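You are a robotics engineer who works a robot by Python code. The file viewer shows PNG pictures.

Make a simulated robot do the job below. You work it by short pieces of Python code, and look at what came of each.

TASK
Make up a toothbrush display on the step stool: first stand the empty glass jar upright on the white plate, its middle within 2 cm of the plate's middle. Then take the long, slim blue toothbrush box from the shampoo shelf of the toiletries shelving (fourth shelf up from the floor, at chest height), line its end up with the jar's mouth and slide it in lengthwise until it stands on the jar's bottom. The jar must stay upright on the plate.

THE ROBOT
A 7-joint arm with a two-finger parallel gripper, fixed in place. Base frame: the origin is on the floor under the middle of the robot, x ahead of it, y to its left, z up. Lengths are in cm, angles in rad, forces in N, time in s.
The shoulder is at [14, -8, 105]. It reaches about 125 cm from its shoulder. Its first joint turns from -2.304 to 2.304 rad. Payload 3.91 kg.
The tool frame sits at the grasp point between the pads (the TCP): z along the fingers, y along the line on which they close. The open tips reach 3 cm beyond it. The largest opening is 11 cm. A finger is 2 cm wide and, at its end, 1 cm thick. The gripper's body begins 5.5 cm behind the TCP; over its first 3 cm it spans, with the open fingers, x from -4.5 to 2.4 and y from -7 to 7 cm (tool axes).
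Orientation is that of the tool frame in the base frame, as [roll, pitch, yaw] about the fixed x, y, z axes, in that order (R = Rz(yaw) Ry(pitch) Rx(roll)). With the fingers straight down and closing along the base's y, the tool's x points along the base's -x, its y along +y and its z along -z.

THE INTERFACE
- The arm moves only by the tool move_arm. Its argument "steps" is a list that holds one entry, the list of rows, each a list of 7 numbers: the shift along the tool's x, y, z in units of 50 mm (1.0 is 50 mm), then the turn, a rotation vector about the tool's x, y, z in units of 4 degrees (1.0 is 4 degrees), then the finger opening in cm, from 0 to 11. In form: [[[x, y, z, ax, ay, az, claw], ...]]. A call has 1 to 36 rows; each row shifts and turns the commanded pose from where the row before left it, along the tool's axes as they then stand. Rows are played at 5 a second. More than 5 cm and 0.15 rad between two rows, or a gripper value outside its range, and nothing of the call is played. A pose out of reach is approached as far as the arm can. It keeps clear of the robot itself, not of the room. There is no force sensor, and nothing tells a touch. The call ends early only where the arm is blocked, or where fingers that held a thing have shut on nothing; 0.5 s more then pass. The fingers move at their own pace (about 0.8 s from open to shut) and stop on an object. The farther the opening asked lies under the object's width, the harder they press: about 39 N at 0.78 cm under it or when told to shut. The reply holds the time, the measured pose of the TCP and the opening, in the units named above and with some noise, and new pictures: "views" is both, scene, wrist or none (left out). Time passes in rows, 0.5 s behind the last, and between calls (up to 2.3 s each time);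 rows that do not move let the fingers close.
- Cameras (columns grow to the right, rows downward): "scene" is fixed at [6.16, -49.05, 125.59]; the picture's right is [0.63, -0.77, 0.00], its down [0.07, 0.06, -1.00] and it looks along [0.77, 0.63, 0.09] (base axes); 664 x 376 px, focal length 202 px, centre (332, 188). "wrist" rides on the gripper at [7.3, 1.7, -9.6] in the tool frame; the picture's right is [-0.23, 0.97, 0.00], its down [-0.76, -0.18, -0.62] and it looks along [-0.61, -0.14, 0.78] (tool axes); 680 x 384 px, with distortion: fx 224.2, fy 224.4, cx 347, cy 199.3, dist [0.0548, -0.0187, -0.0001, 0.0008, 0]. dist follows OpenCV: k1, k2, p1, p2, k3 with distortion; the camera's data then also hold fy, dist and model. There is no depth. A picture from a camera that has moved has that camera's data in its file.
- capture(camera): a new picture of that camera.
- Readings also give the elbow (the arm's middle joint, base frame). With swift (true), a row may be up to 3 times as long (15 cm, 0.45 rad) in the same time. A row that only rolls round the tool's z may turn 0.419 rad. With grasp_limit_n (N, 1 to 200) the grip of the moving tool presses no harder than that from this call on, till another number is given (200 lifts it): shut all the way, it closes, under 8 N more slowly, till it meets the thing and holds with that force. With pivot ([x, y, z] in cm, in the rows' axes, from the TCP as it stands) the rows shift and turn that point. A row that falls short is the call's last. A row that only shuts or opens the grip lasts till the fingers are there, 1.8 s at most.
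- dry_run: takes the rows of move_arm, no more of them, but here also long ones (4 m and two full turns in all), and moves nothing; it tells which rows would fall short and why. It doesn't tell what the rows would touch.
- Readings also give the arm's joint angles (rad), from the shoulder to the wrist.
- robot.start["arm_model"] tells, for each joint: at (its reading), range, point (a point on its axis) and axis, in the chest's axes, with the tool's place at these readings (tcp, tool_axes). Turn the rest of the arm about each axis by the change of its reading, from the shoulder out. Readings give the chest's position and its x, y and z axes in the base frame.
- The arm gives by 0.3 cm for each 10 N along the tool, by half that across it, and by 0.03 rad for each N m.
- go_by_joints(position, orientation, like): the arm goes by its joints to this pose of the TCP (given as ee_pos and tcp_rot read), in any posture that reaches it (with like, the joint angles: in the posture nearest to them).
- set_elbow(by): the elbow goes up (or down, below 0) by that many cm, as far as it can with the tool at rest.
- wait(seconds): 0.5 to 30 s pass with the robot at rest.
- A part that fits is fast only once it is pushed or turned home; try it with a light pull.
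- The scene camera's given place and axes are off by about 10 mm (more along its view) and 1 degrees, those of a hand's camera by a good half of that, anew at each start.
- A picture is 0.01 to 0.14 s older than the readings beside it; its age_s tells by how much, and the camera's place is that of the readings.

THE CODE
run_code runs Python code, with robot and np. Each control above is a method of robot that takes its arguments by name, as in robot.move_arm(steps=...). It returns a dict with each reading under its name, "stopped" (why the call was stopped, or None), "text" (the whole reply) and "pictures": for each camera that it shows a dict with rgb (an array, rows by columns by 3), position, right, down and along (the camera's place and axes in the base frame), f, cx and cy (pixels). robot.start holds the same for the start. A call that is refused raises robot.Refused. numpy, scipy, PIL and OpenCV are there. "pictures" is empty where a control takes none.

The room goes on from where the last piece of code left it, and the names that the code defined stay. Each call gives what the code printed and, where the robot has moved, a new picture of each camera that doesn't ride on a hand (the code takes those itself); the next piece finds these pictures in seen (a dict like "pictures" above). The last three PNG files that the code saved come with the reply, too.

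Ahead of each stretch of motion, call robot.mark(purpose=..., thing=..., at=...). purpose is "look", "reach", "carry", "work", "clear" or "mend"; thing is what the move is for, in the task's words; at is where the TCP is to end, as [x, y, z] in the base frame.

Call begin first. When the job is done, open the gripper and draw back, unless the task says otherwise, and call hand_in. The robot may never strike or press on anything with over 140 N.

Request:
begin()

```text
The code runs in /workdir/runs/start0.
t: 0.0
ee_pos: [47.4, -17.61, 156.93]
tcp_rot: [-3.141, 0.001, -3.14]
gripper_width: 10.99
joint angles: [0.175, -0.297, -0.068, 1.56, -0.021, 1.878, -0.246]
elbow: [2.33, -6.45, 157.91]
chest position: [13.98, -0.0, 105.02]
chest axes: [[1.0, 0.0004, 0.0], [-0.0004, 1.0, 0.0], [0.0, 0.0, 1.0]]
at 0 s; pictures: scene
```

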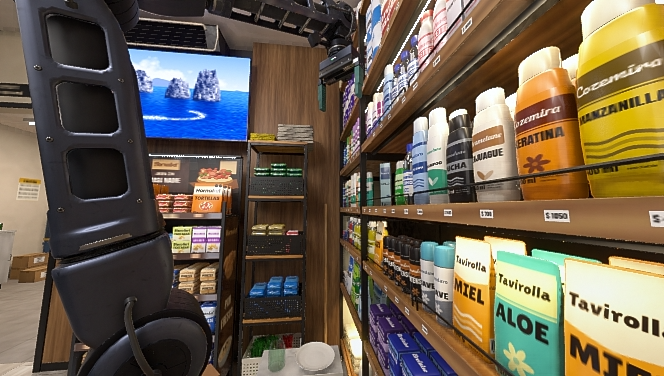

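```python
from PIL import Image
import json
print(robot.start.keys())
print(robot.start['text'])
print(robot.start['arm_model'])
s=robot.capture(camera='scene'); w=robot.capture(camera='wrist')
print(s.keys(), w['text'])
for n,r in (('scene',s),('wrist',w)):
    p=r['pictures'][n]
    print({k:v for k,v in p.items() if k!='rgb'})
    im=Image.fromarray(p['rgb']); im.resize((im.width*2,im.height*2),Image.LANCZOS).save(n+'0.png')
```

```text
dict_keys(['stopped', 'text', 't', 'ee_pos', 'tcp_rot', 'gripper_width', 'joint angles', 'elbow', 'chest position', 'chest axes', 'pictures', 'arm_model'])
t: 0.0
ee_pos: [47.4, -17.61, 156.93]
tcp_rot: [-3.141, 0.001, -3.14]
gripper_width: 10.99
joint angles: [0.175, -0.297, -0.068, 1.56, -0.021, 1.878, -0.246]
elbow: [2.33, -6.45, 157.91]
chest position: [13.98, -0.0, 105.02]
chest axes: [[1.0, 0.0004, 0.0], [-0.0004, 1.0, 0.0], [0.0, 0.0, 1.0]]
{'at': [0.17383, -0.29758, -0.06824, 1.56032, -0.02094, 1.87797, -0.24592], 'range': [[-2.25147, 2.25147], [-1.46608, 2.05949], [-2.56563, 2.56563], [0.03491, 2.56563], [-2.86234, 2.86234], [-2.00713, 2.00713], [-3.00197, 3.00197]], 'point': [[0.0, -8.0, -16.98], [0.0, -8.0, 0.02], [-4.69, -7.17, 15.53], [-11.49, -6.29, 53.03], [1.95, -9.75, 62.1], [33.34, -17.61, 72.37], [33.34, -17.61, 65.37]], 'axis': [[0.0, 0.0, -1.0], [0.173, 0.9849, 0.0], [-0.2888, 0.0508, 0.956], [0.2367, 0.9714, 0.0199], [0.9246, -0.2316, 0.3025], [0.2429, 0.97, 0.0], [0.0001, 0.0, -1.0]], 'slides': [False, False, False, False, False, False, False], 'tcp': [33.34, -17.61, 51.87], 'tool_axes': [[-1.0, -0.0005, -0.0001], [-0.0005, 1.0, 0.0], [0.0001, 0.0, -1.0]]}
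dict_keys(['stopped', 'text', 'taken', 'pictures']) taken
{'position': array([  6.16, -49.05, 125.59]), 'right': array([ 0.6349, -0.7726,  0.    ]), 'down': array([ 0.0724,  0.0595, -0.9956]), 'along': array([0.7692, 0.6321, 0.0937]), 'f': 201.6, 'cx': 332.0, 'cy': 188.0, 'age_s': 0.094}
{'position': array([ 40.09, -15.86, 166.41]), 'right': array([2.267e-01, 9.739e-01, 9.000e-04]), 'down': array([ 0.7619, -0.178 ,  0.6228]), 'along': array([ 0.6068, -0.1406, -0.7823]), 'f': 224.2, 'cx': 347.0, 'cy': 199.3, 'fy': 224.4, 'dist': array([ 0.0548, -0.0187, -0.0001,  0.0008,  0.    ]), 'model': 'radial', 'age_s': 0.035}
at 0 s; pictures: scene0.png, wrist0.png
```

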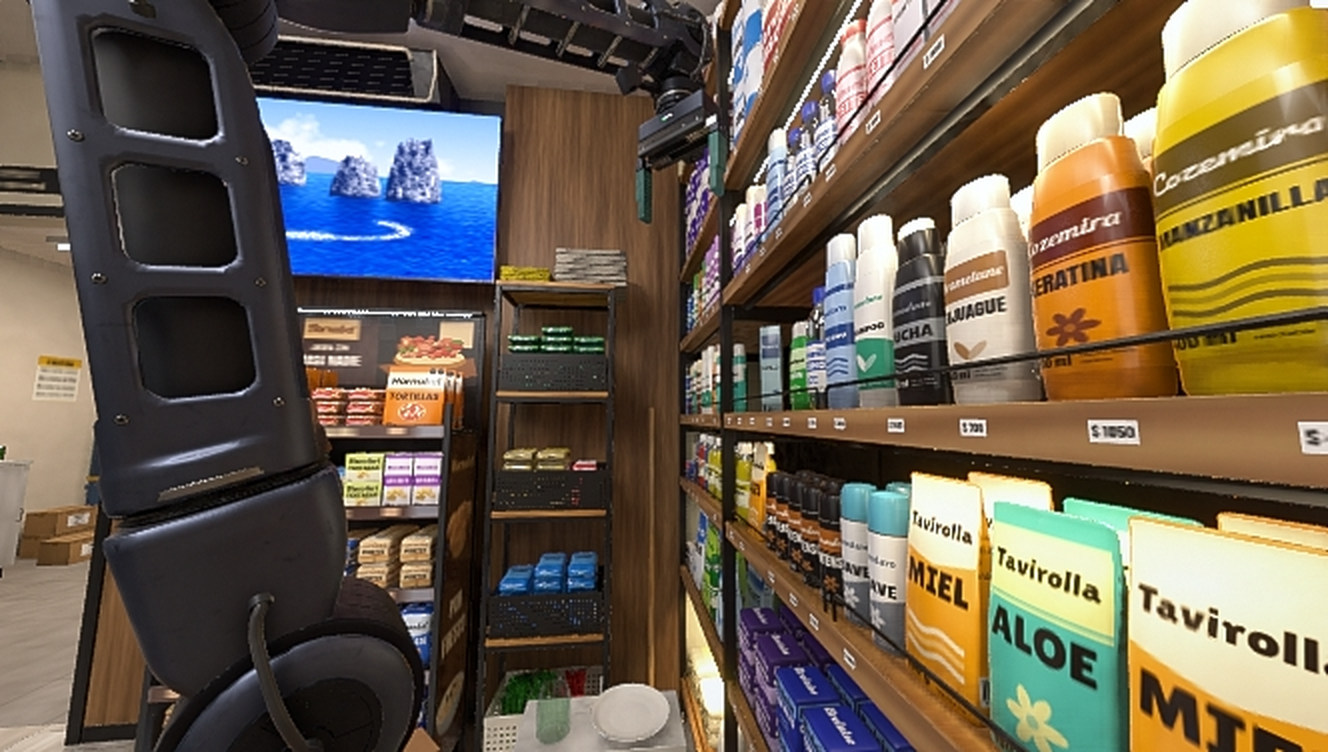

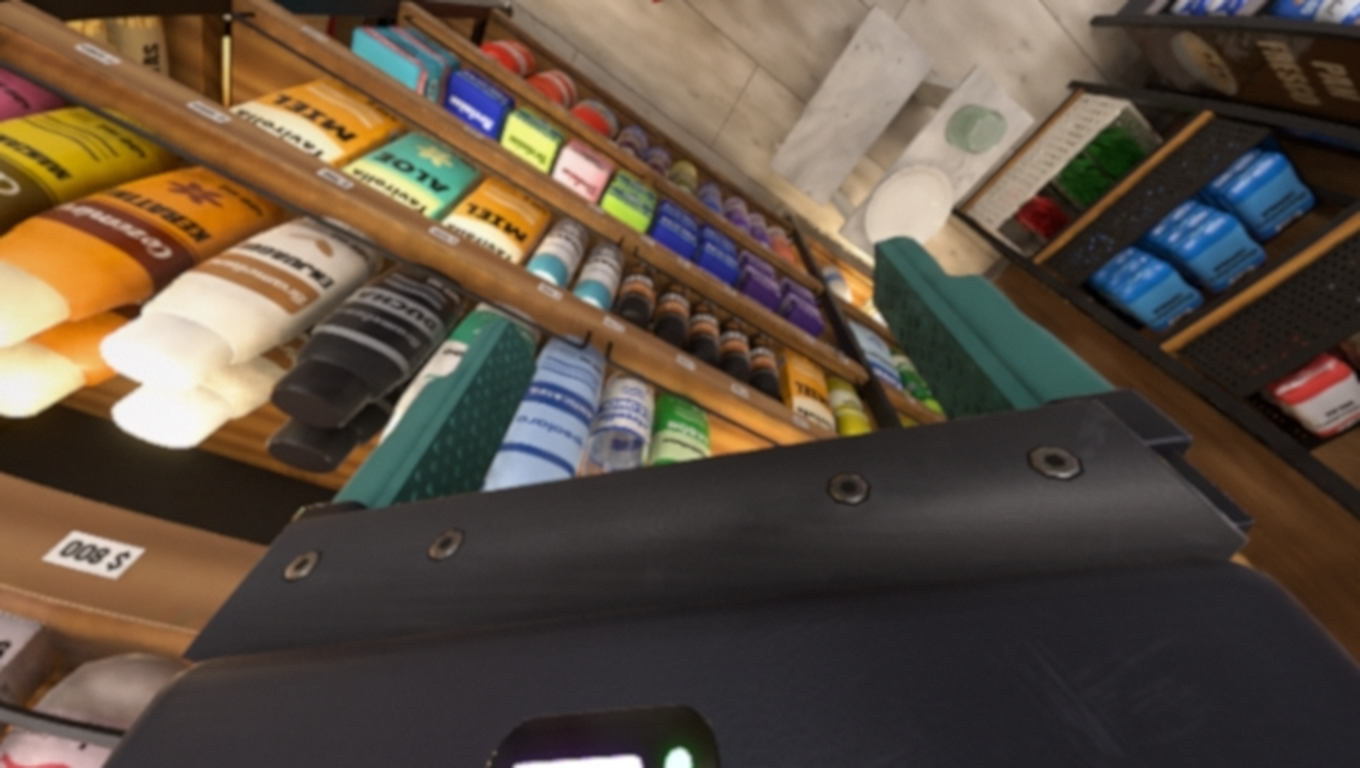

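```python
import cv2
from scipy.spatial.transform import Rotation as Rot
def grab(cam,n=6):
    ps=[robot.capture(camera=cam)['pictures'][cam] for _ in range(n)]
    p=dict(ps[-1]); p['rgb']=np.mean([q['rgb'].astype(float) for q in ps],0).round().astype(np.uint8)
    for k in ('position','right','down','along'): p[k]=np.mean([q[k] for q in ps],0)
    return p
def KD(p):
    K=np.array([[p['f'],0,p['cx']],[0,p.get('fy',p['f']),p['cy']],[0,0,1.]])
    return K,np.array(p.get('dist',np.zeros(5)),float)
def ray(p,u,v):
    K,D=KD(p)
    x,y=cv2.undistortPointsIter(np.array([[[u,v]]],float),K,D,None,None,(3,100,1e-9))[0,0]
    d=x*np.array(p['right'])+y*np.array(p['down'])+np.array(p['along'])
    return np.array(p['position'],float),d/np.linalg.norm(d)
def proj(p,P):
    P=np.atleast_2d(np.array(P,float))-p['position']
    C=P@np.array([p['right'],p['down'],p['along']]).T
    K,D=KD(p)
    return cv2.projectPoints(C,np.zeros(3),np.zeros(3),K,D)[0][:,0]
def tri(*rs):
    A=np.zeros((3,3));b=np.zeros(3)
    for o,d in rs:
        M=np.eye(3)-np.outer(d,d);A+=M;b+=M@o
    X=np.linalg.solve(A,b)
    return X,[float(np.linalg.norm(np.cross(X-o,d)).round(2)) for o,d in rs]
def onz(p,u,v,z):
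    o,d=ray(p,u,v); return o+d*(z-o[2])/d[2]
from PIL import ImageDraw
def crop(p,box,s,name,pts=None,grid=10):
    x0,y0,x1,y1=box
    im=Image.fromarray(p['rgb']).crop(box).resize(((x1-x0)*s,(y1-y0)*s),Image.BICUBIC)
    d=ImageDraw.Draw(im)
    if grid:
        for x in range(-(-x0//grid)*grid,x1,grid):
            X=(x-x0+.5)*s; d.line([X,0,X,6],fill='red'); d.text((X-8,7),str(x),fill='red')
        for y in range(-(-y0//grid)*grid,y1,grid):
            Y=(y-y0+.5)*s; d.line([0,Y,6,Y],fill='red'); d.text((8,Y-5),str(y),fill='red')
    if pts is not None:
        for u,v in pts:
            X=(u-x0+.5)*s;Y=(v-y0+.5)*s; d.ellipse([X-1.5,Y-1.5,X+1.5,Y+1.5],fill='red')
    im.save(name)
S0=grab('scene',10);W0=grab('wrist',10)
crop(S0,(340,100,480,240),7,'a.png')
crop(S0,(220,310,360,376),8,'b.png')
crop(W0,(370,0,540,150),7,'c.png')
```

```text
at 0 s; pictures: a.png, b.png, c.png
```

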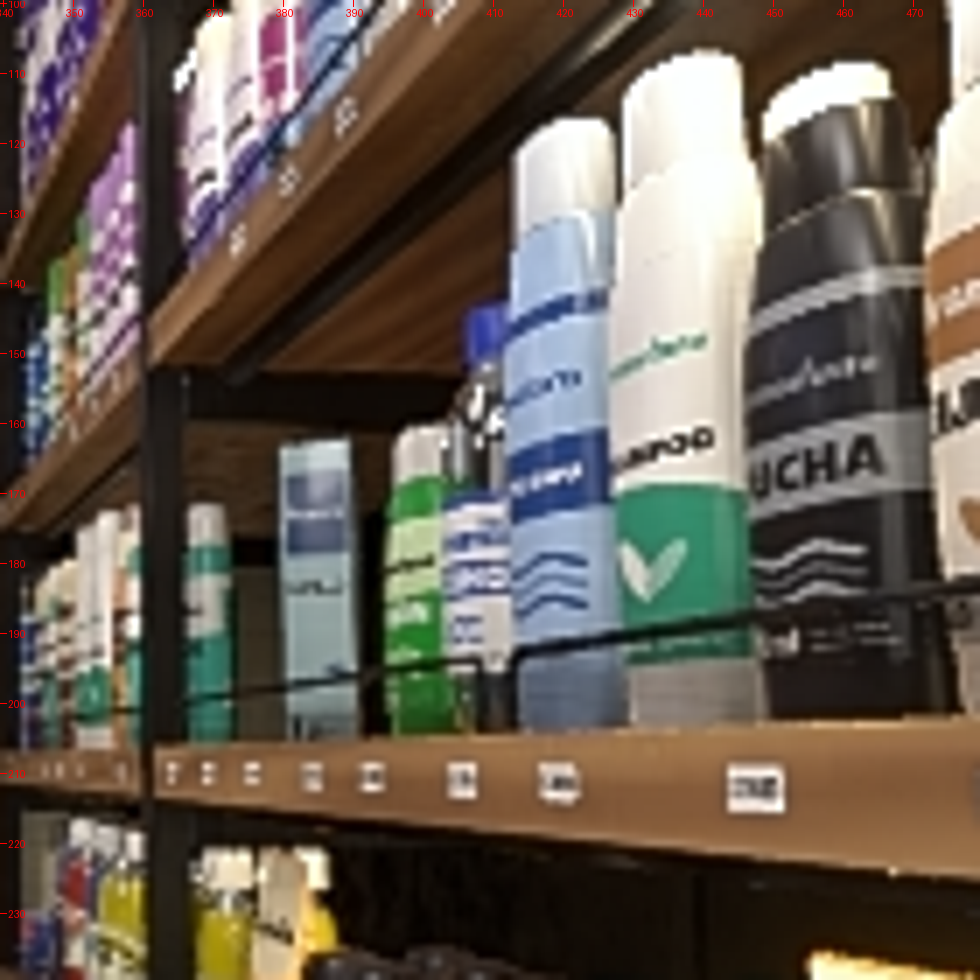

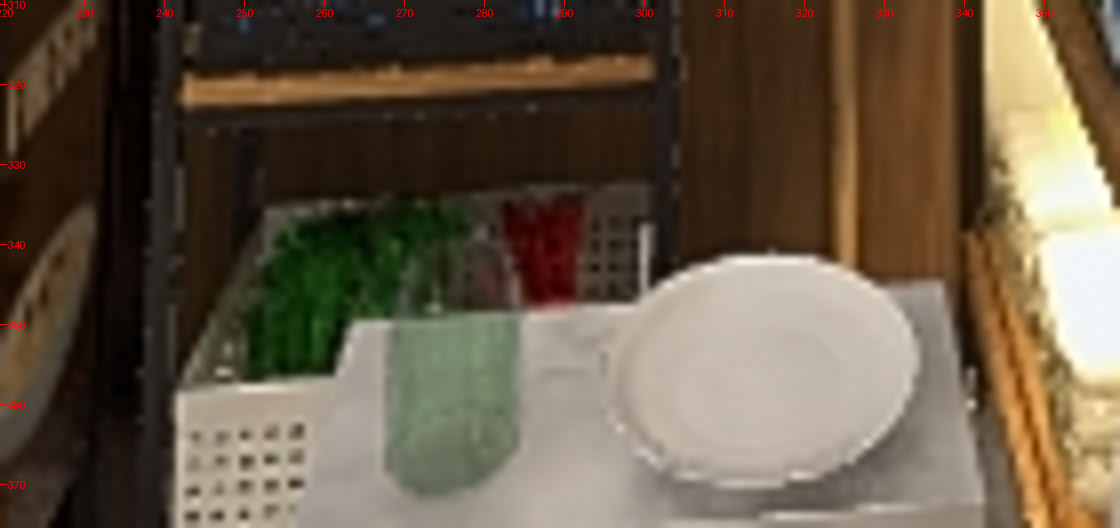

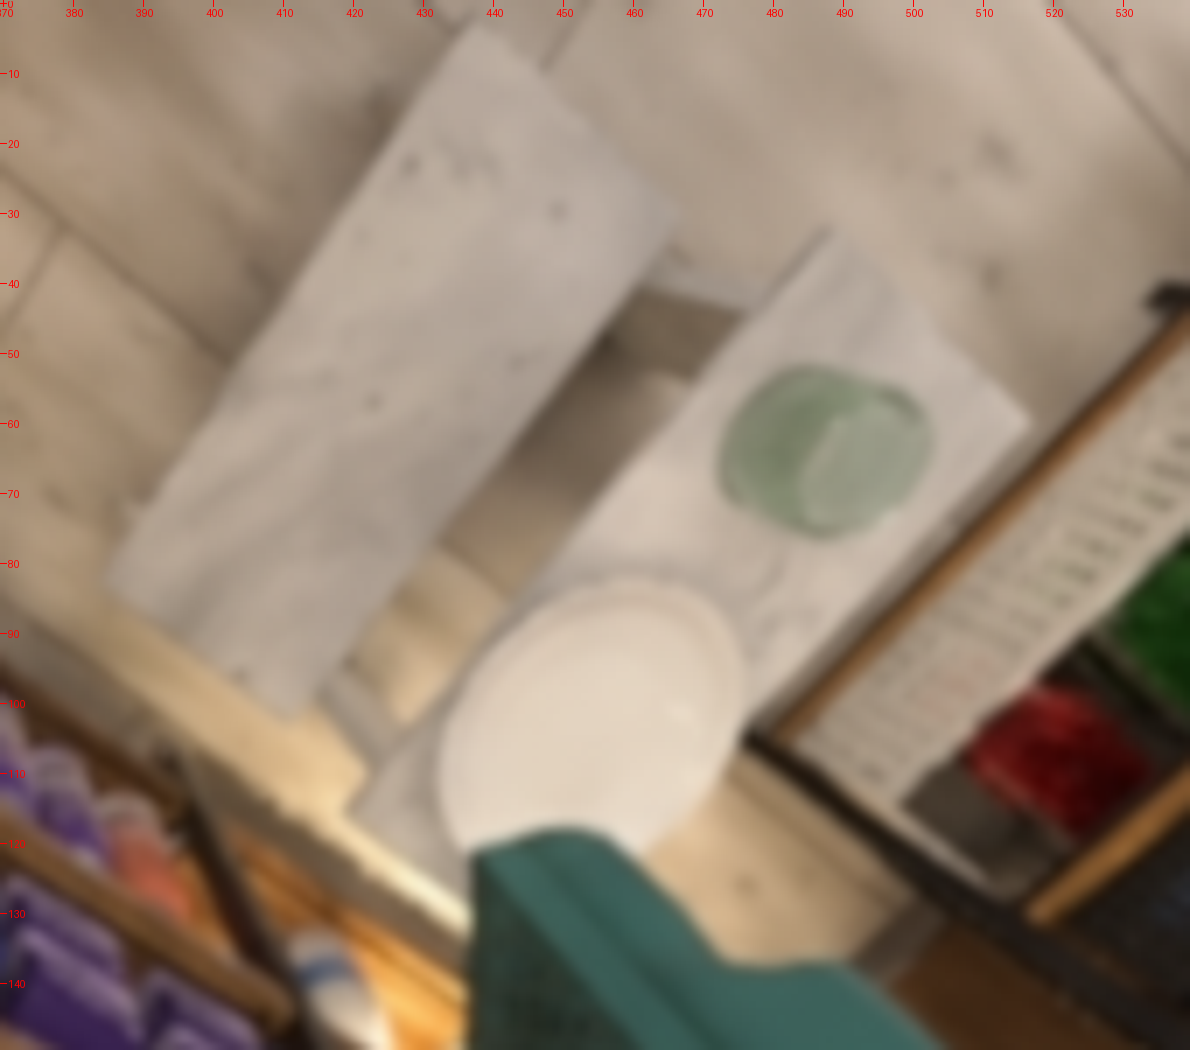

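```python
np.set_printoptions(precision=2,suppress=True,linewidth=150)
for n,a,b in [('corner',(263.5,349.5),(516.5,60)),('plate',(315,355.5),(454,105)),('jarb',(275.5,365.5),(481.5,62)),('jart',(277,343),(493,66)),('corner2',(342,371),(419,115)),
 ('lab1050',(556.5,215.5),(167,89)),('lab700',(486,213.5),(222,117)),('lab',(447.5,212),(274.5,145)),('lab',(419,211),(306.5,161.5)),('lab',(405,211),(342.5,181)),('lab',(392.5,210.5),(370,194.5)),('rail',(413,193),(294,167)),('rail',(407.5,194),(305,172))]:
    print(n,*tri(ray(S0,*a),ray(W0,*b)))
crop(W0,(200,100,460,260),5,'c.png')
```

```text
corner [71.96 52.41 49.82] [0.04, 0.04]
plate [84.59 26.96 51.19] [0.38, 0.38]
jarb [69.02 37.64 50.35] [0.13, 0.13]
jart [69.25 37.52 60.34] [0.32, 0.32]
corner2 [85.25 10.47 51.44] [0.32, 0.32]
lab1050 [ 42.62 -52.17 122.9 ] [2.8, 2.8]
lab700 [ 49.47 -45.13 123.11] [2.61, 2.61]
lab [ 57.24 -37.79 123.25] [2.72, 2.72]
lab [ 61.89 -31.27 123.84] [1.67, 1.67]
lab [ 68.75 -24.98 123.71] [1.77, 1.77]
lab [ 73.8  -19.12 123.89] [1.45, 1.45]
rail [ 59.59 -31.5  128.84] [0.77, 0.77]
rail [ 61.1  -29.69 128.81] [0.63, 0.63]
at 0 s; pictures: c.png
```

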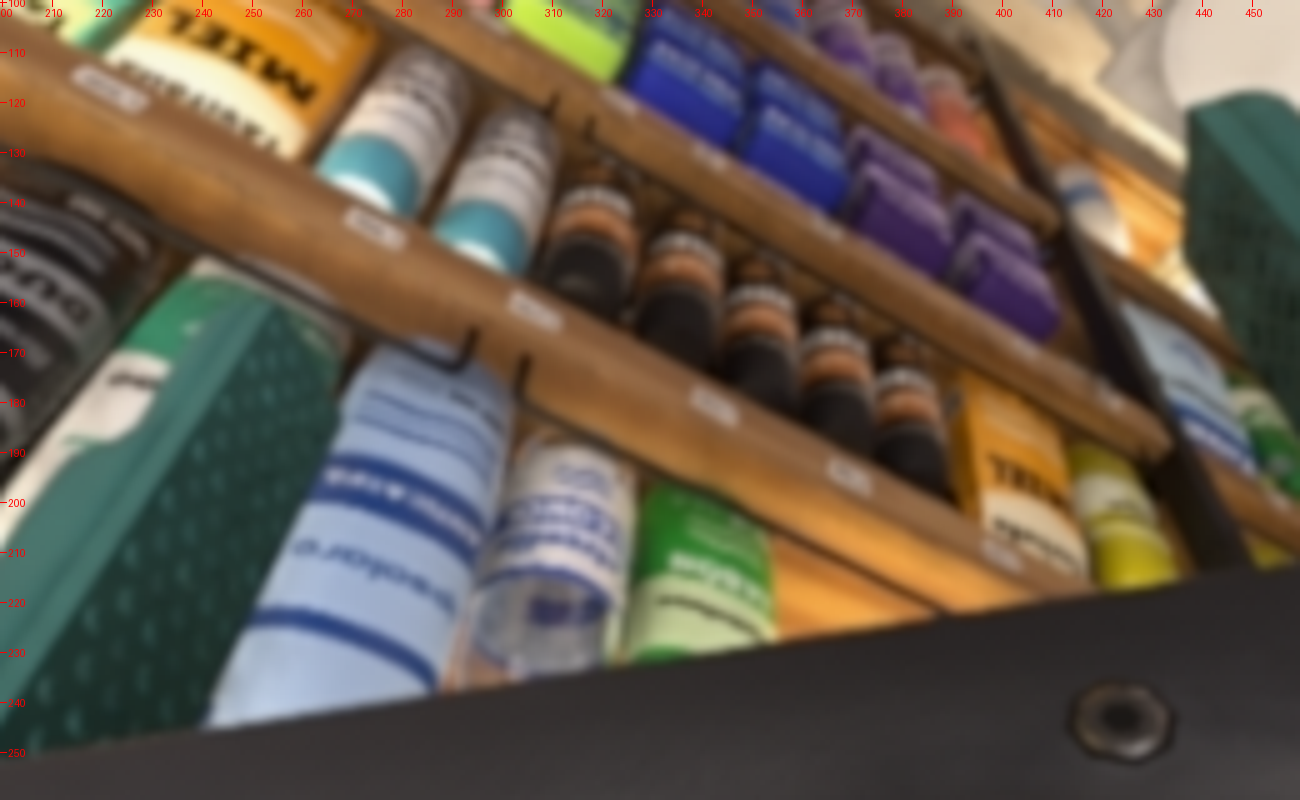

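```python
L=[]
for a,b in [((556.5,215.5),(103,55)),((486,213.5),(167,89)),((447.5,212),(222,117)),((419,211),(274.5,145)),((405,211),(306.5,161.5)),((392.5,210.5),(342.5,181)),((384,210),(370,194.5)),((375.5,210),(400,210))]:
    X,e=tri(ray(S0,*a),ray(W0,*b));L.append(X);print(X,e)
L=np.array(L)
c=L.mean(0);u=np.linalg.svd(L-c)[2][0];u*=np.sign(u[0]);print(c,u,np.degrees(np.arctan2(u[1],u[0])))
for px in [(379,162),(390,162),(380,205),(391,205),(361,150),(361,143),(361,206)]:
    o,d=ray(S0,*px)
    n=np.array([u[1],-u[0],0])
    print(px,[o+d*((c-o)@n+k)/(d@n) for k in (0,4,8)])
```

```text
[ 36.42 -53.49 124.69] [0.06, 0.06]
[ 42.7  -47.53 124.59] [0.11, 0.11]
[ 48.83 -41.5  124.53] [0.24, 0.24]
[ 55.92 -34.45 124.57] [0.16, 0.16]
[ 60.84 -29.47 124.47] [0.09, 0.09]
[ 67.33 -23.26 124.46] [0.07, 0.07]
[ 72.52 -17.92 124.49] [0.13, 0.13]
[ 79.01 -11.4  124.39] [0.04, 0.04]
[ 57.95 -32.38 124.53] [ 0.71  0.7  -0.  ] 44.6942773009856
(379, 162) [array([ 75.29, -15.22, 142.5 ]), array([ 86.55,  -9.71, 145.26]), array([ 97.8 ,  -4.2 , 148.01])]
(390, 162) [array([ 67.59, -22.84, 140.07]), array([ 77.59, -18.57, 142.42]), array([ 87.59, -14.31, 144.78])]
(380, 205) [array([ 75.26, -15.25, 126.32]), array([ 86.5 ,  -9.75, 126.44]), array([ 97.75,  -4.25, 126.55])]
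(391, 205) [array([ 67.69, -22.74, 126.21]), array([ 77.71, -18.45, 126.32]), array([ 87.73, -14.17, 126.42])]
(361, 150) [array([ 95.37,   4.64, 155.23]), array([109.89,  13.39, 160.05]), array([124.41,  22.13, 164.88])]
(361, 143) [array([ 95.22,   4.5 , 158.91]), array([109.71,  13.21, 164.34]), array([124.21,  21.93, 169.76])]
(361, 206) [array([ 96.56,   5.82, 126.09]), array([111.27,  14.75, 126.17]), array([125.99,  23.69, 126.25])]
at 0 s; pictures: none, as the robot has not moved
```

```python
U=np.array([u[0],u[1],0]);U/=np.linalg.norm(U);N=np.array([U[1],-U[0],0]);C0=np.array([c[0],c[1],0]);Z=np.array([0,0,1.])
def sh(P): P=np.array(P,float)-C0; return np.stack([P@U,P@N,P@Z],-1)
def un(a,b,z): return C0+a*U+b*N+z*Z
for a,b in [((242,321),(606,58)),((301,318),(517,130)),((303,256),(581,174)),((263.5,349.5),(516.5,60)),((315,355.5),(454,105)),((275.5,365.5),(481.5,62))]:
    X,e=tri(ray(S0,*a),ray(W0,*b));print(X,sh(X),e)
AM=robot.start['arm_model'];CH=np.array(robot.start['chest position'])
def fk(q):
    R=np.eye(3);t=np.zeros(3);pts=[]
    for i in range(7):
        p=np.array(AM['point'][i]);a=np.array(AM['axis'][i]);a=a/np.linalg.norm(a)
        pts.append(R@p+t+CH)
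        Ri=Rot.from_rotvec(a*(q[i]-AM['at'][i])).as_matrix()
        t=R@(p-Ri@p)+t;R=R@Ri
    return R@np.array(AM['tcp'])+t+CH,R@np.array(AM['tool_axes']).T,np.array(pts)
def pose(r): return np.array(r['ee_pos'],float),Rot.from_euler('xyz',r['tcp_rot']).as_matrix()
def Rdown(yaw): return Rot.from_euler('z',yaw,degrees=True).as_matrix()@np.diag([-1.,1,-1])
def rows_from(P0,R0,seq):
    rows=[]
    for P,R,g in seq:
        d=R0.T@(P-P0)/5; a=np.degrees(Rot.from_matrix(R0.T@R).as_rotvec())/4
        rows.append([*map(float,d),*map(float,a),float(g)]);P0,R0=P,R
    return rows
def ease(n,ramp=0.3):
    t=(np.arange(n)+.5)/n; v=np.minimum(1,np.minimum(t,1-t)/ramp); v=np.sin(v*np.pi/2); return np.cumsum(v)/v.sum()
def line(P0,R0,P1,R1,g,n):
    rv=Rot.from_matrix(R0.T@R1).as_rotvec()
    return [(P0+(np.array(P1)-P0)*s,R0@Rot.from_rotvec(rv*s).as_matrix(),g) for s in ease(n)]
cur=robot.start
P0,R0=pose(cur)
seq=line(P0,R0,[67,35.5,82],Rdown(40),11,28)
rows=rows_from(P0,R0,seq)
print(np.abs(np.linalg.norm(np.array(rows)[:,:3],axis=1)).max())
d=robot.dry_run(steps=[rows]);print(d)
```

```text
[80.75 92.2  47.12] [103.83 -72.52  47.12] [0.4, 0.4]
[105.74  60.22  49.63] [ 99.1  -32.21  49.63] [0.1, 0.1]
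[106.99  60.47  90.84] [100.16 -31.51  90.84] [0.05, 0.05]
[71.96 52.41 49.82] [ 69.59 -50.42  49.82] [0.04, 0.04]
[84.59 26.96 51.19] [ 60.67 -23.44  51.19] [0.38, 0.38]
[69.02 37.64 50.35] [ 57.12 -41.99  50.35] [0.13, 0.13]
0.8572309210879929
{'stopped': None, 'text': 'every row is in reach', 'every row is in reach': '', 'pictures': {}}
at 0 s; pictures: scene
```

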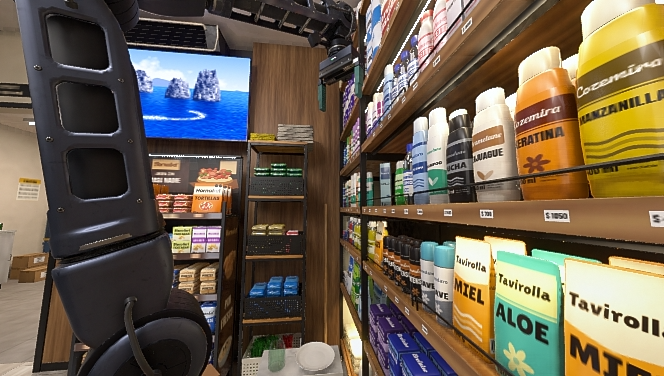

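```python
LOG=[]
def play(seq,**kw):
    global CP,CR,cur
    rows=rows_from(CP,CR,seq)
    cur=robot.move_arm(steps=[rows],**kw)
    CP,CR=np.array(seq[-1][0],float),seq[-1][1]
    P,R=pose(cur)
    print(cur['text']);print('stopped',cur['stopped'],'err',P-CP,np.degrees(Rot.from_matrix(R@CR.T).as_rotvec()))
    LOG.append(cur);return cur
CP,CR=pose(robot.start)
robot.mark(purpose='reach',thing='empty glass jar',at=[68.5,37,76])
play(line(CP,CR,[68.5,37,76],Rdown(40),11,30))
S1=grab('scene');W1=grab('wrist')
crop(W1,(0,0,680,384),2,'a.png',grid=50)
```

```text
t: 6.5
ee_pos: [68.51, 36.94, 75.92]
tcp_rot: [-3.139, -0.002, -2.442]
gripper_width: 10.99
joint angles: [-0.485, 0.852, 0.271, 1.813, -0.41, 0.534, 0.325]
elbow: [51.97, 13.29, 137.59]
joints allow a turn about the tool's z of: [3.84, -3.84]
chest position: [13.99, 0.01, 105.02]
chest axes: [[1.0, 0.0004, -0.0001], [-0.0004, 1.0, 0.0], [0.0001, 0.0, 1.0]]
stopped None err [ 0.01 -0.06 -0.08] [-0.19 -0.01  0.08]
at 6 s; pictures: scene, a.png
```

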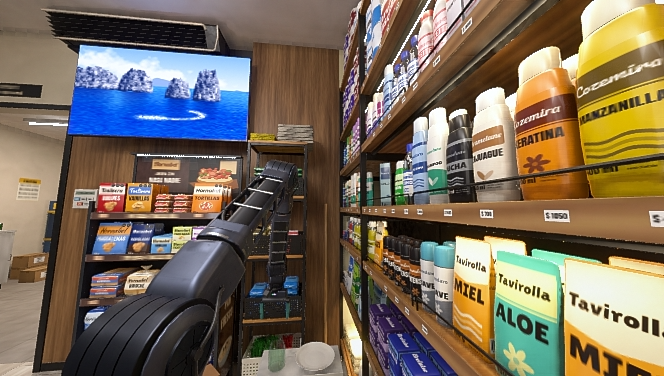

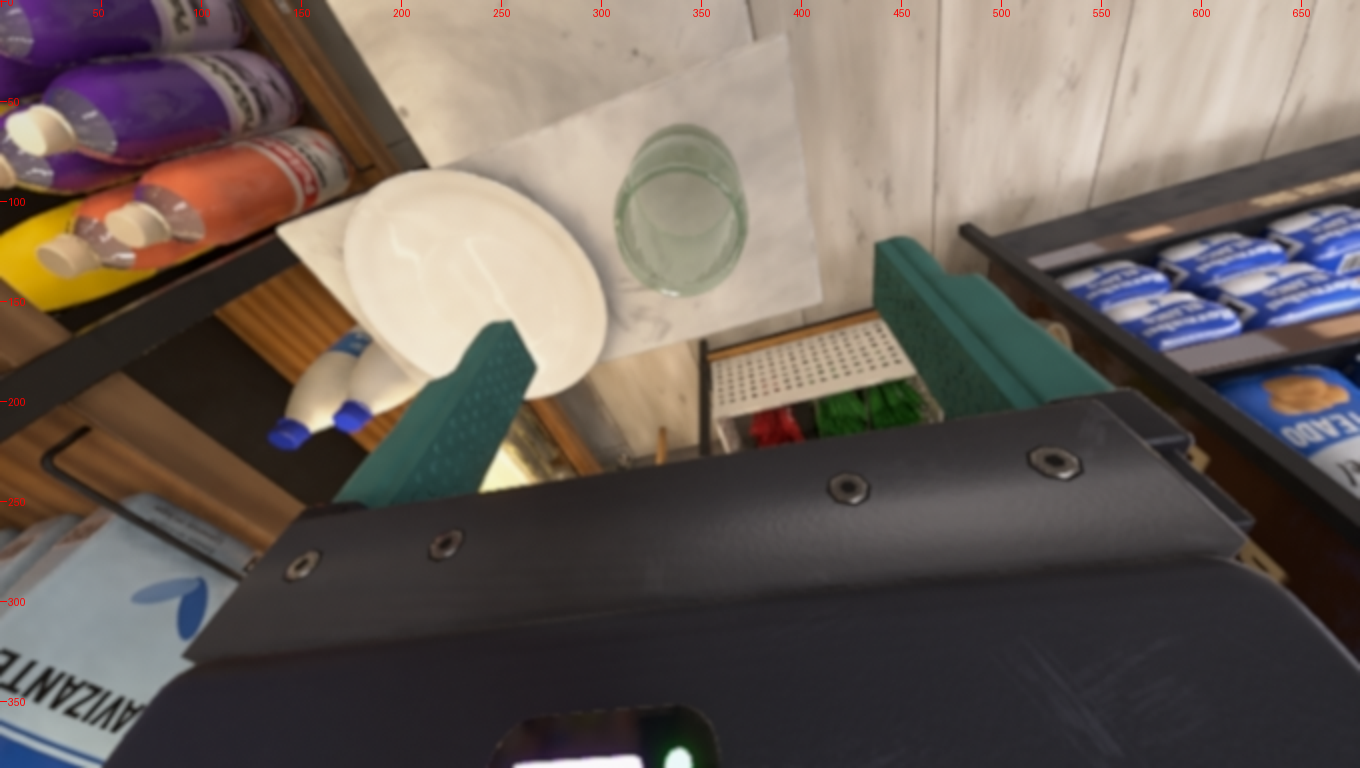

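```python
crop(W1,(290,50,420,160),9,'a.png')
crop(W1,(130,70,320,210),7,'b.png')
crop(S1,(230,260,350,376),9,'c.png')
print(W1['position'])
```

```text
[61.79 33.59 85.61]
at 6 s; pictures: a.png, b.png, c.png
```

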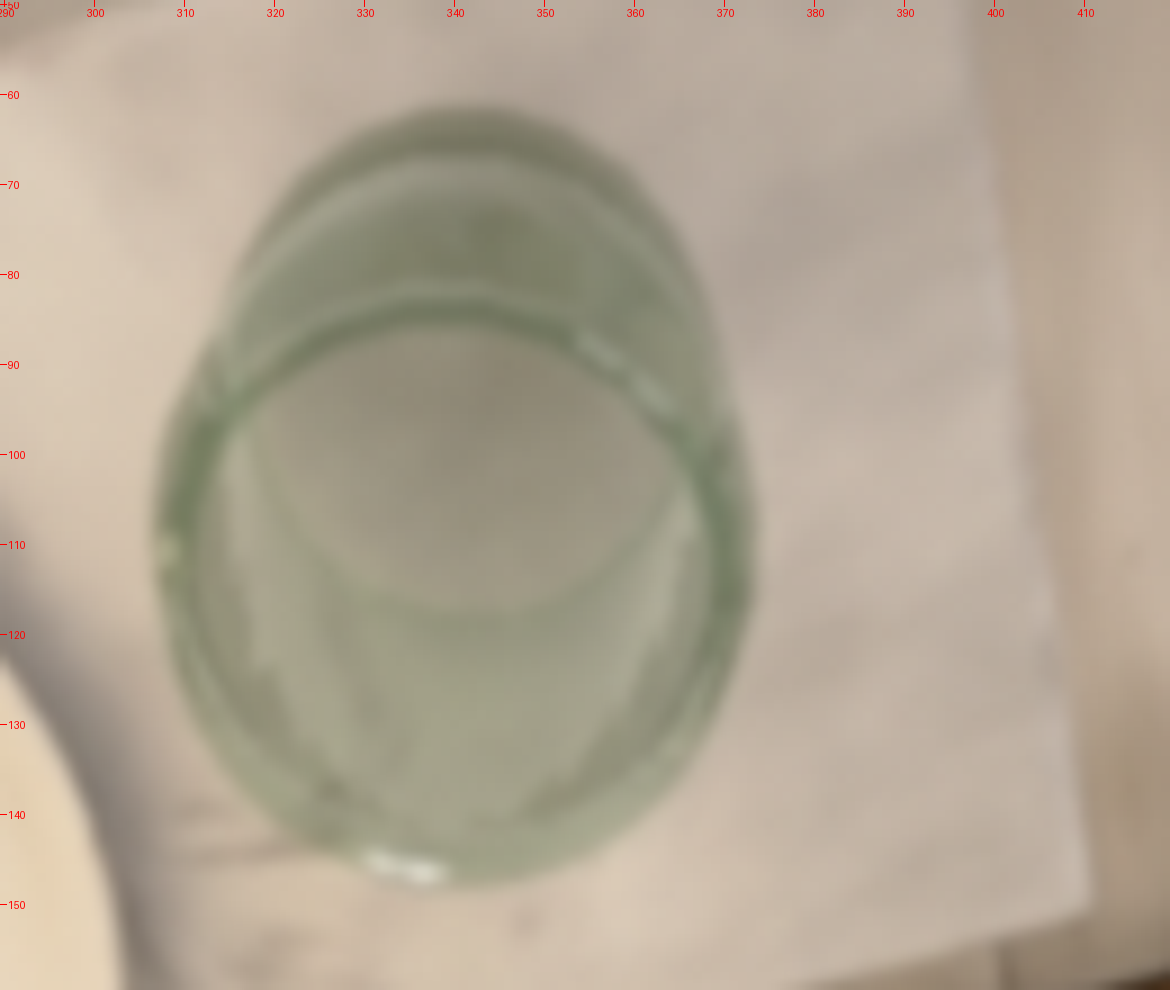

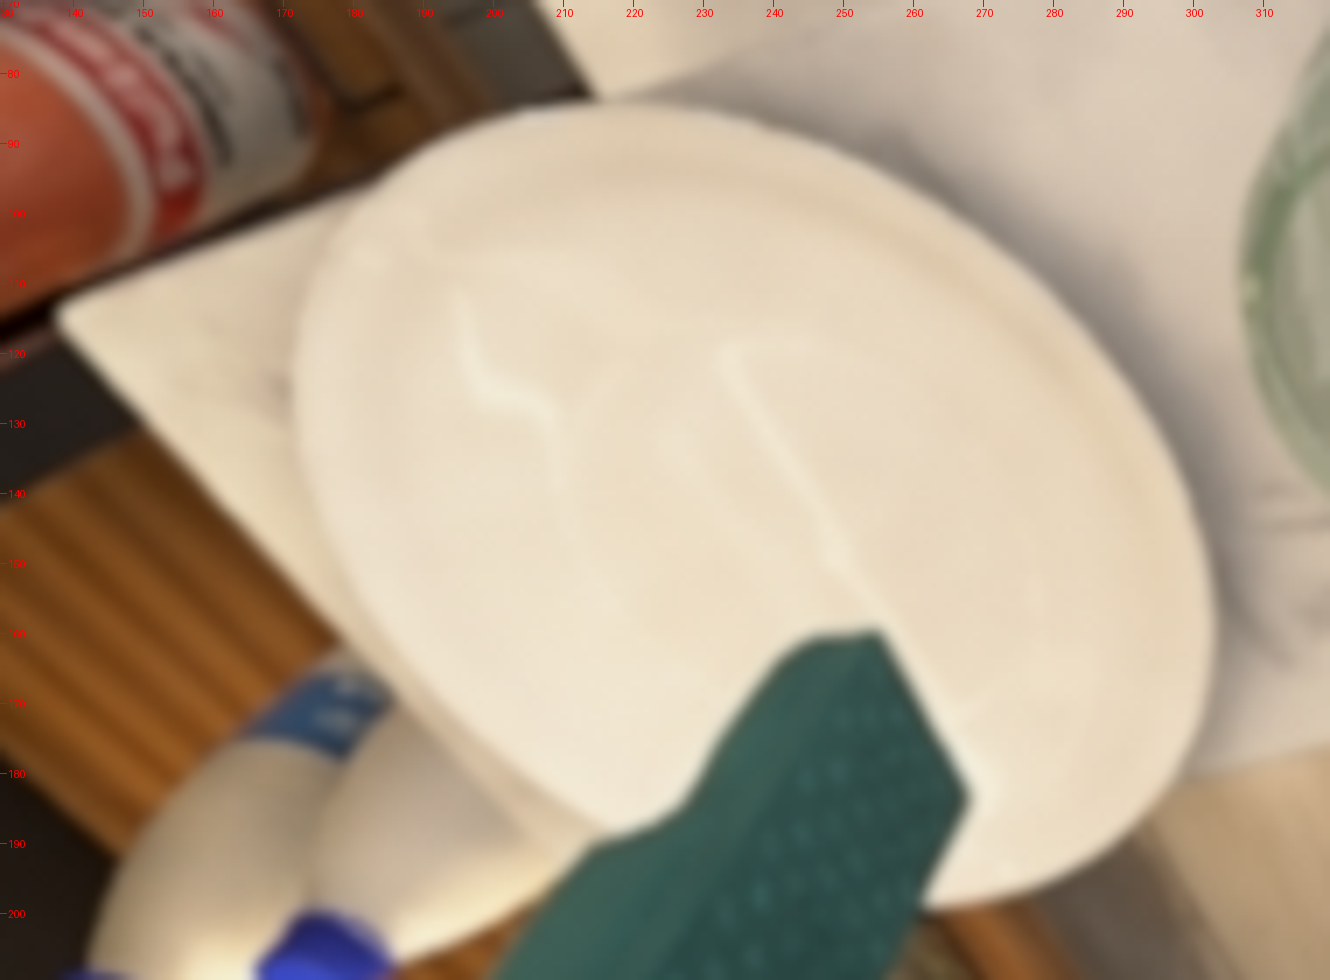

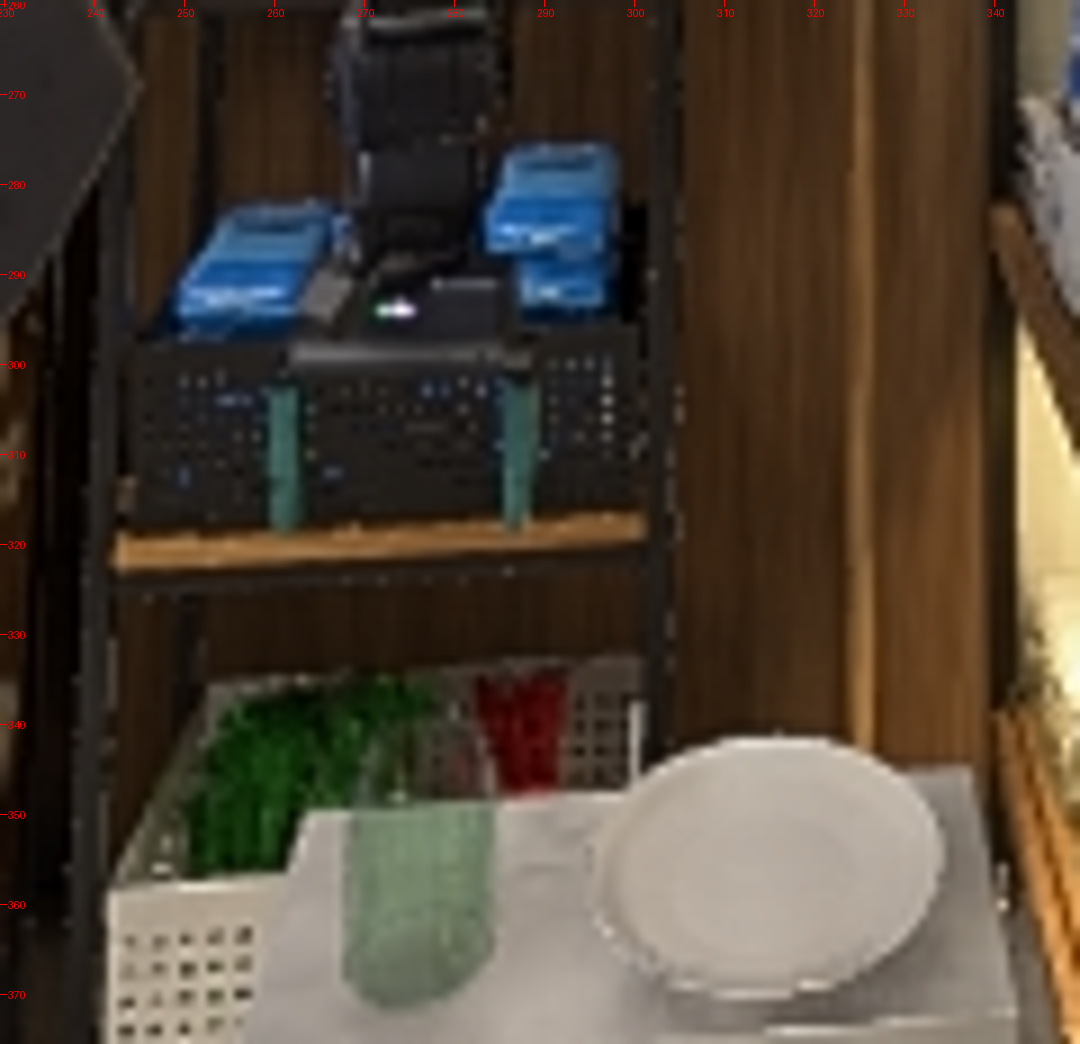

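```python
from scipy.optimize import least_squares
W0['tool']=pose(robot.start);W1['tool']=pose(cur)
def corr(p,x):
    q=dict(p)
    B=np.array([p['right'],p['down'],p['along']]).T
    k=6 if 'dist' in p else 0
    q['position']=p['position']+B@x[k:k+3]
    B2=B@Rot.from_rotvec(np.radians(x[k+3:k+6])).as_matrix()
    q['right'],q['down'],q['along']=B2.T
    return q
def cp(x0,y0,s,pts): return [(x0+a/s-.5,y0+b/s-.5) for a,b in pts]
PTS={'A':[(S0,(263.5,349.5)),(W0,(516.5,60)),(W1,(410.7,150.5))],
 'B':[(S0,(342.3,371)),(W0,(419,115)),(W1,(137.3,114.5))],
 'C':[(W0,(488.5,32)),(W1,(392,16.5))],
 'rk':[(W0,(476.5,105)),(W1,(351.5,171))]}
for i,(a,b) in enumerate([((556.5,215.5),(103,55)),((486,213.5),(167,89)),((447.5,212),(222,117)),((419,211),(274.5,145)),((405,211),(306.5,161.5)),((392.5,210.5),(342.5,181)),((384,210),(370,194.5)),((375.5,210),(400,210))]):
    PTS['L%d'%i]=[(S0,a),(W0,b)]
def tp(W,v): return W['tool'][0]+W['tool'][1]@np.array(v,float)
KN=[(S1,tp(W1,[0,6,3]),(261.2,317.5),1),(S1,tp(W1,[0,-6,3]),(286.7,317),1),
    (S0,tp(W0,[0,6,3]),(322,110),1.5),(S0,tp(W0,[0,-6,3]),(358,96.5),1.5)]
for v,px in [([1,-5.5,3],(255.5,159.5)),([-1,-5.5,3],(268,183.5)),([1,5.5,3],(437,121.5)),([-1,5.5,3],(436.5,151))]:
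    KN.append((W1,tp(W1,v),px,2.5))
for p,X,px,s in KN: print(proj(p,X),px)
CIR={'plate':[(W1,cp(130,70,7,[(640,102),(760,120),(900,178),(1030,275),(1150,425),(1213,600),(1185,770),(1100,865),(980,905),(560,810),(440,712),(340,560),(293,390),(320,245),(420,150),(520,112)])),
   (W0,cp(370,0,7,[(640,577),(720,615),(745,690),(715,780),(660,845),(455,830),(438,760),(470,670),(550,598)])),
   (S0,cp(220,310,8,[(770,254),(860,274),(919,350),(870,445),(745,486),(650,455),(610,385),(650,300)]))],
 'rim':[(W1,cp(290,50,9,[(450,285),(600,330),(710,450),(748,600),(700,760),(600,852),(470,888),(330,855),(220,750),(168,600),(200,420),(310,322)])),
   (W0,cp(370,0,7,[(880,390),(925,415),(928,470),(885,520),(830,537),(797,495),(820,425)]))],
 'bot':[(W1,cp(290,50,9,[(470,105),(570,130),(660,210),(360,135),(280,220)])),
   (W0,cp(370,0,7,[(717,460),(735,410),(770,378),(810,365),(730,497)])),
   (S0,cp(220,310,8,[(435,497),(400,485),(480,484),(510,455)]))]}
C_init={'plate':[84.6,27,52,9.5],'rim':[69,37.5,60,4],'bot':[69,37.5,50,4]}
def solve():
    pn=list(PTS);cn=list(CIR)
    x0=np.r_[np.zeros(12),np.concatenate([tri(*[ray(p,*px) for p,px in PTS[k]])[0] for k in pn]),np.concatenate([C_init[k] for k in cn])]
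    def res(x):
        r=[x[:12]/np.array([.7,.7,1.2,.7,.7,.7,.4,.4,.6,.4,.4,.4])]
        cache={}
        def cc(p):
            if id(p) not in cache: cache[id(p)]=corr(p,x)
            return cache[id(p)]
        for i,k in enumerate(pn):
            for p,px in PTS[k]: r.append((proj(cc(p),x[12+3*i:15+3*i])[0]-px)/.7)
        for p,X,px,s in KN: r.append((proj(cc(p),X)[0]-px)/s)
        for i,k in enumerate(cn):
            c=x[12+3*len(pn)+4*i:][:4]
            for p,pxs in CIR[k]:
                q=cc(p);sc=q['f']/((c[:3]-q['position'])@q['along'])
                r.append(np.array([(np.linalg.norm(onz(q,*px,c[2])-c[:3])-c[3])*sc for px in pxs])/1.0)
        return np.concatenate(r)
    s=least_squares(res,x0,loss='soft_l1');x=s.x
    print('cam',x[:12],'rms',np.sqrt(np.mean(s.fun**2)),'max',np.abs(s.fun).max())
    out={k:x[12+3*i:15+3*i] for i,k in enumerate(pn)}
    out.update({k:x[12+3*len(pn)+4*i:][:4] for i,k in enumerate(cn)})
    return x[:12],out
XC,G=solve()
for k in G: print(k,G[k])
```

```text
[[263.96 316.62]] (261.2, 317.5)
[[288.88 316.39]] (286.7, 317)
[[322.46 108.11]] (322, 110)
[[358.12  93.25]] (358, 96.5)
[[260.91 171.98]] (255.5, 159.5)
[[274.06 195.62]] (268, 183.5)
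[[434.23 134.88]] (437, 121.5)
[[433.81 164.36]] (436.5, 151)
cam [-0.57  0.26 -0.29  0.34  0.71 -0.2   0.08  0.57  0.45 -0.56  0.03 -0.24] rms 0.48782410099549106 max 1.5940069474693126
A [73.4  51.83 50.07]
B [87.96 10.91 50.04]
C [60.28 38.98 49.19]
rk [108.02  59.29   2.12]
L0 [ 37.65 -53.94 124.58]
L1 [ 43.92 -47.77 124.58]
L2 [ 50.03 -41.64 124.57]
L3 [ 57.07 -34.53 124.68]
L4 [ 61.98 -29.56 124.62]
L5 [ 68.47 -23.34 124.64]
L6 [ 73.65 -17.98 124.68]
L7 [ 80.16 -11.48 124.63]
plate [85.94 26.41 51.87 10.06]
rim [70.58 37.24 60.4   3.6 ]
bot [70.41 37.16 50.57  3.74]
at 6 s; pictures: none, as the robot has not moved
```

```python
robot.mark(purpose='reach',thing='empty glass jar',at=[70.4,37.2,57.5])
play(line(CP,CR,[70.4,37.2,64],Rdown(40),11,7))
def snap():
    S=grab('scene');W=grab('wrist');W['tool']=pose(cur);S['tool']=pose(cur);return S,W
S2,W2=snap()
def circ(c,n=40): t=np.linspace(0,2*np.pi,n,endpoint=False); return np.c_[c[0]+c[3]*np.cos(t),c[1]+c[3]*np.sin(t),np.full(n,c[2])]
q=corr(W2,XC)
crop(W2,(100,30,480,270),4,'a.png',pts=proj(q,np.r_[circ(G['rim']),circ(G['bot']),circ(G['plate']),[G['A'],G['B'],G['C']]]),grid=20)
crop(S2,(230,280,350,376),9,'c.png',pts=proj(corr(S2,XC),[tp(W2,[0,6,3]),tp(W2,[0,-6,3])]))
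```

```text
t: 8.2
ee_pos: [70.34, 37.28, 64.01]
tcp_rot: [-3.139, -0.002, -2.442]
gripper_width: 10.99
joint angles: [-0.522, 1.049, 0.206, 1.707, -0.44, 0.433, 0.332]
elbow: [56.29, 17.27, 128.31]
joints allow a turn about the tool's z of: [3.84, -3.84]
chest position: [13.99, 0.01, 105.02]
chest axes: [[1.0, 0.0004, 0.0], [-0.0004, 1.0, 0.0], [0.0, 0.0, 1.0]]
stopped None err [-0.06  0.08  0.01] [-0.19 -0.01  0.08]
at 8 s; pictures: scene, a.png, c.png
```

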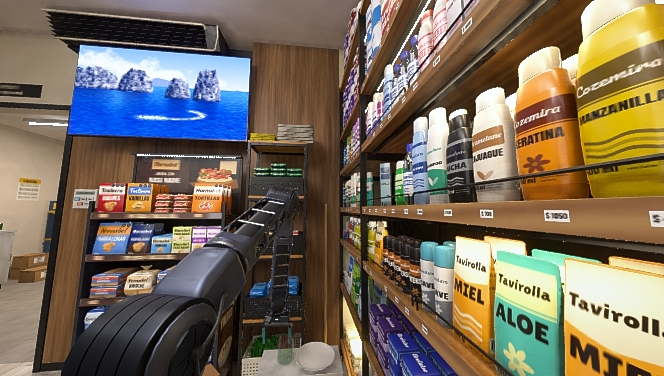

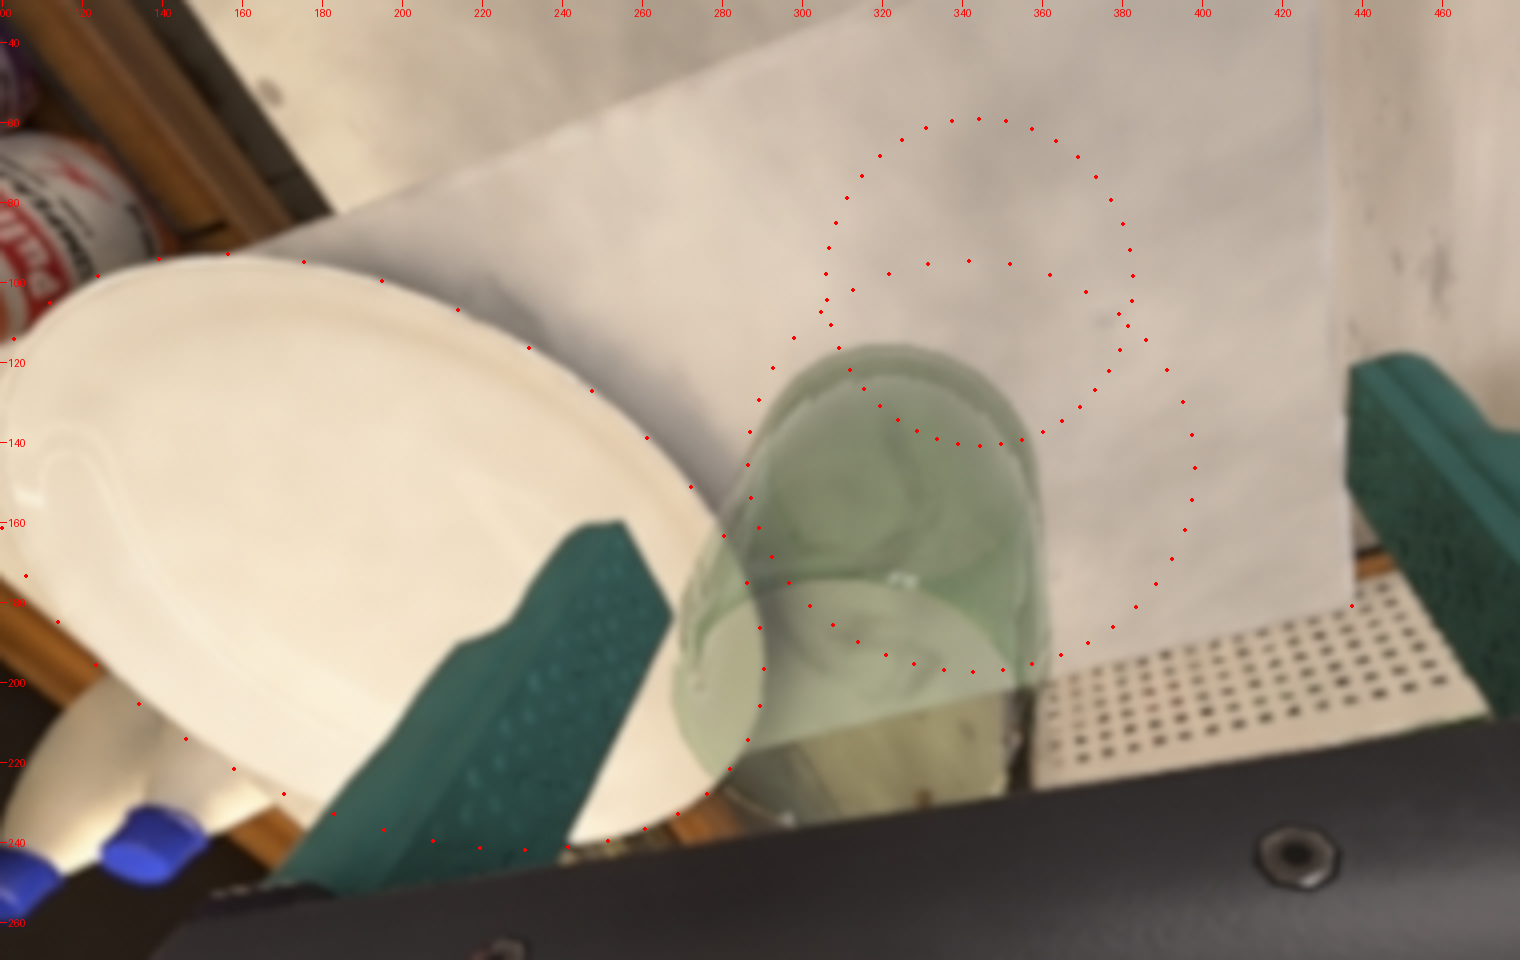

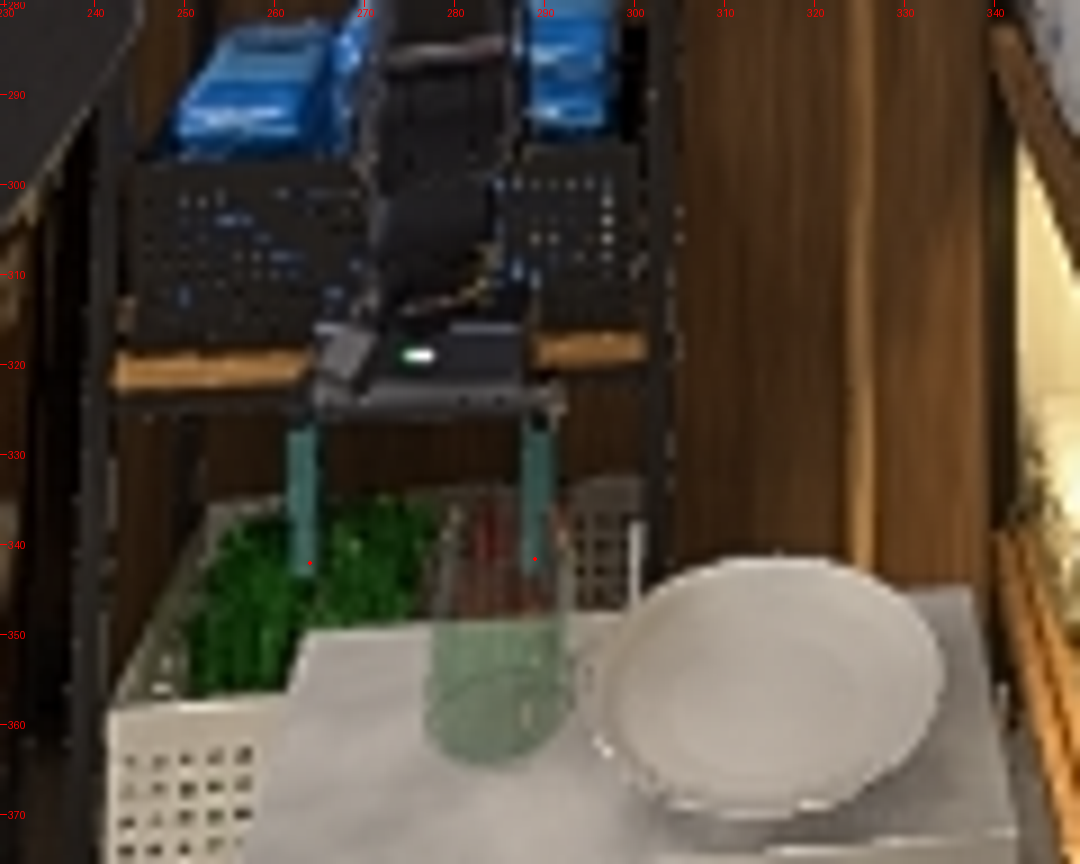

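```python
S2b,W2b=snap()
crop(W2b,(255,105,385,245),8,'a.png')
print(np.abs(W2b['rgb'].astype(int)-W2['rgb']).max(), np.abs(cur['pictures']['wrist']['rgb'].astype(int)-W2['rgb']).max() if 'wrist' in cur['pictures'] else None)
crop(S2b,(255,320,315,376),16,'c.png')
```

```text
4 None
at 8 s; pictures: a.png, c.png
```

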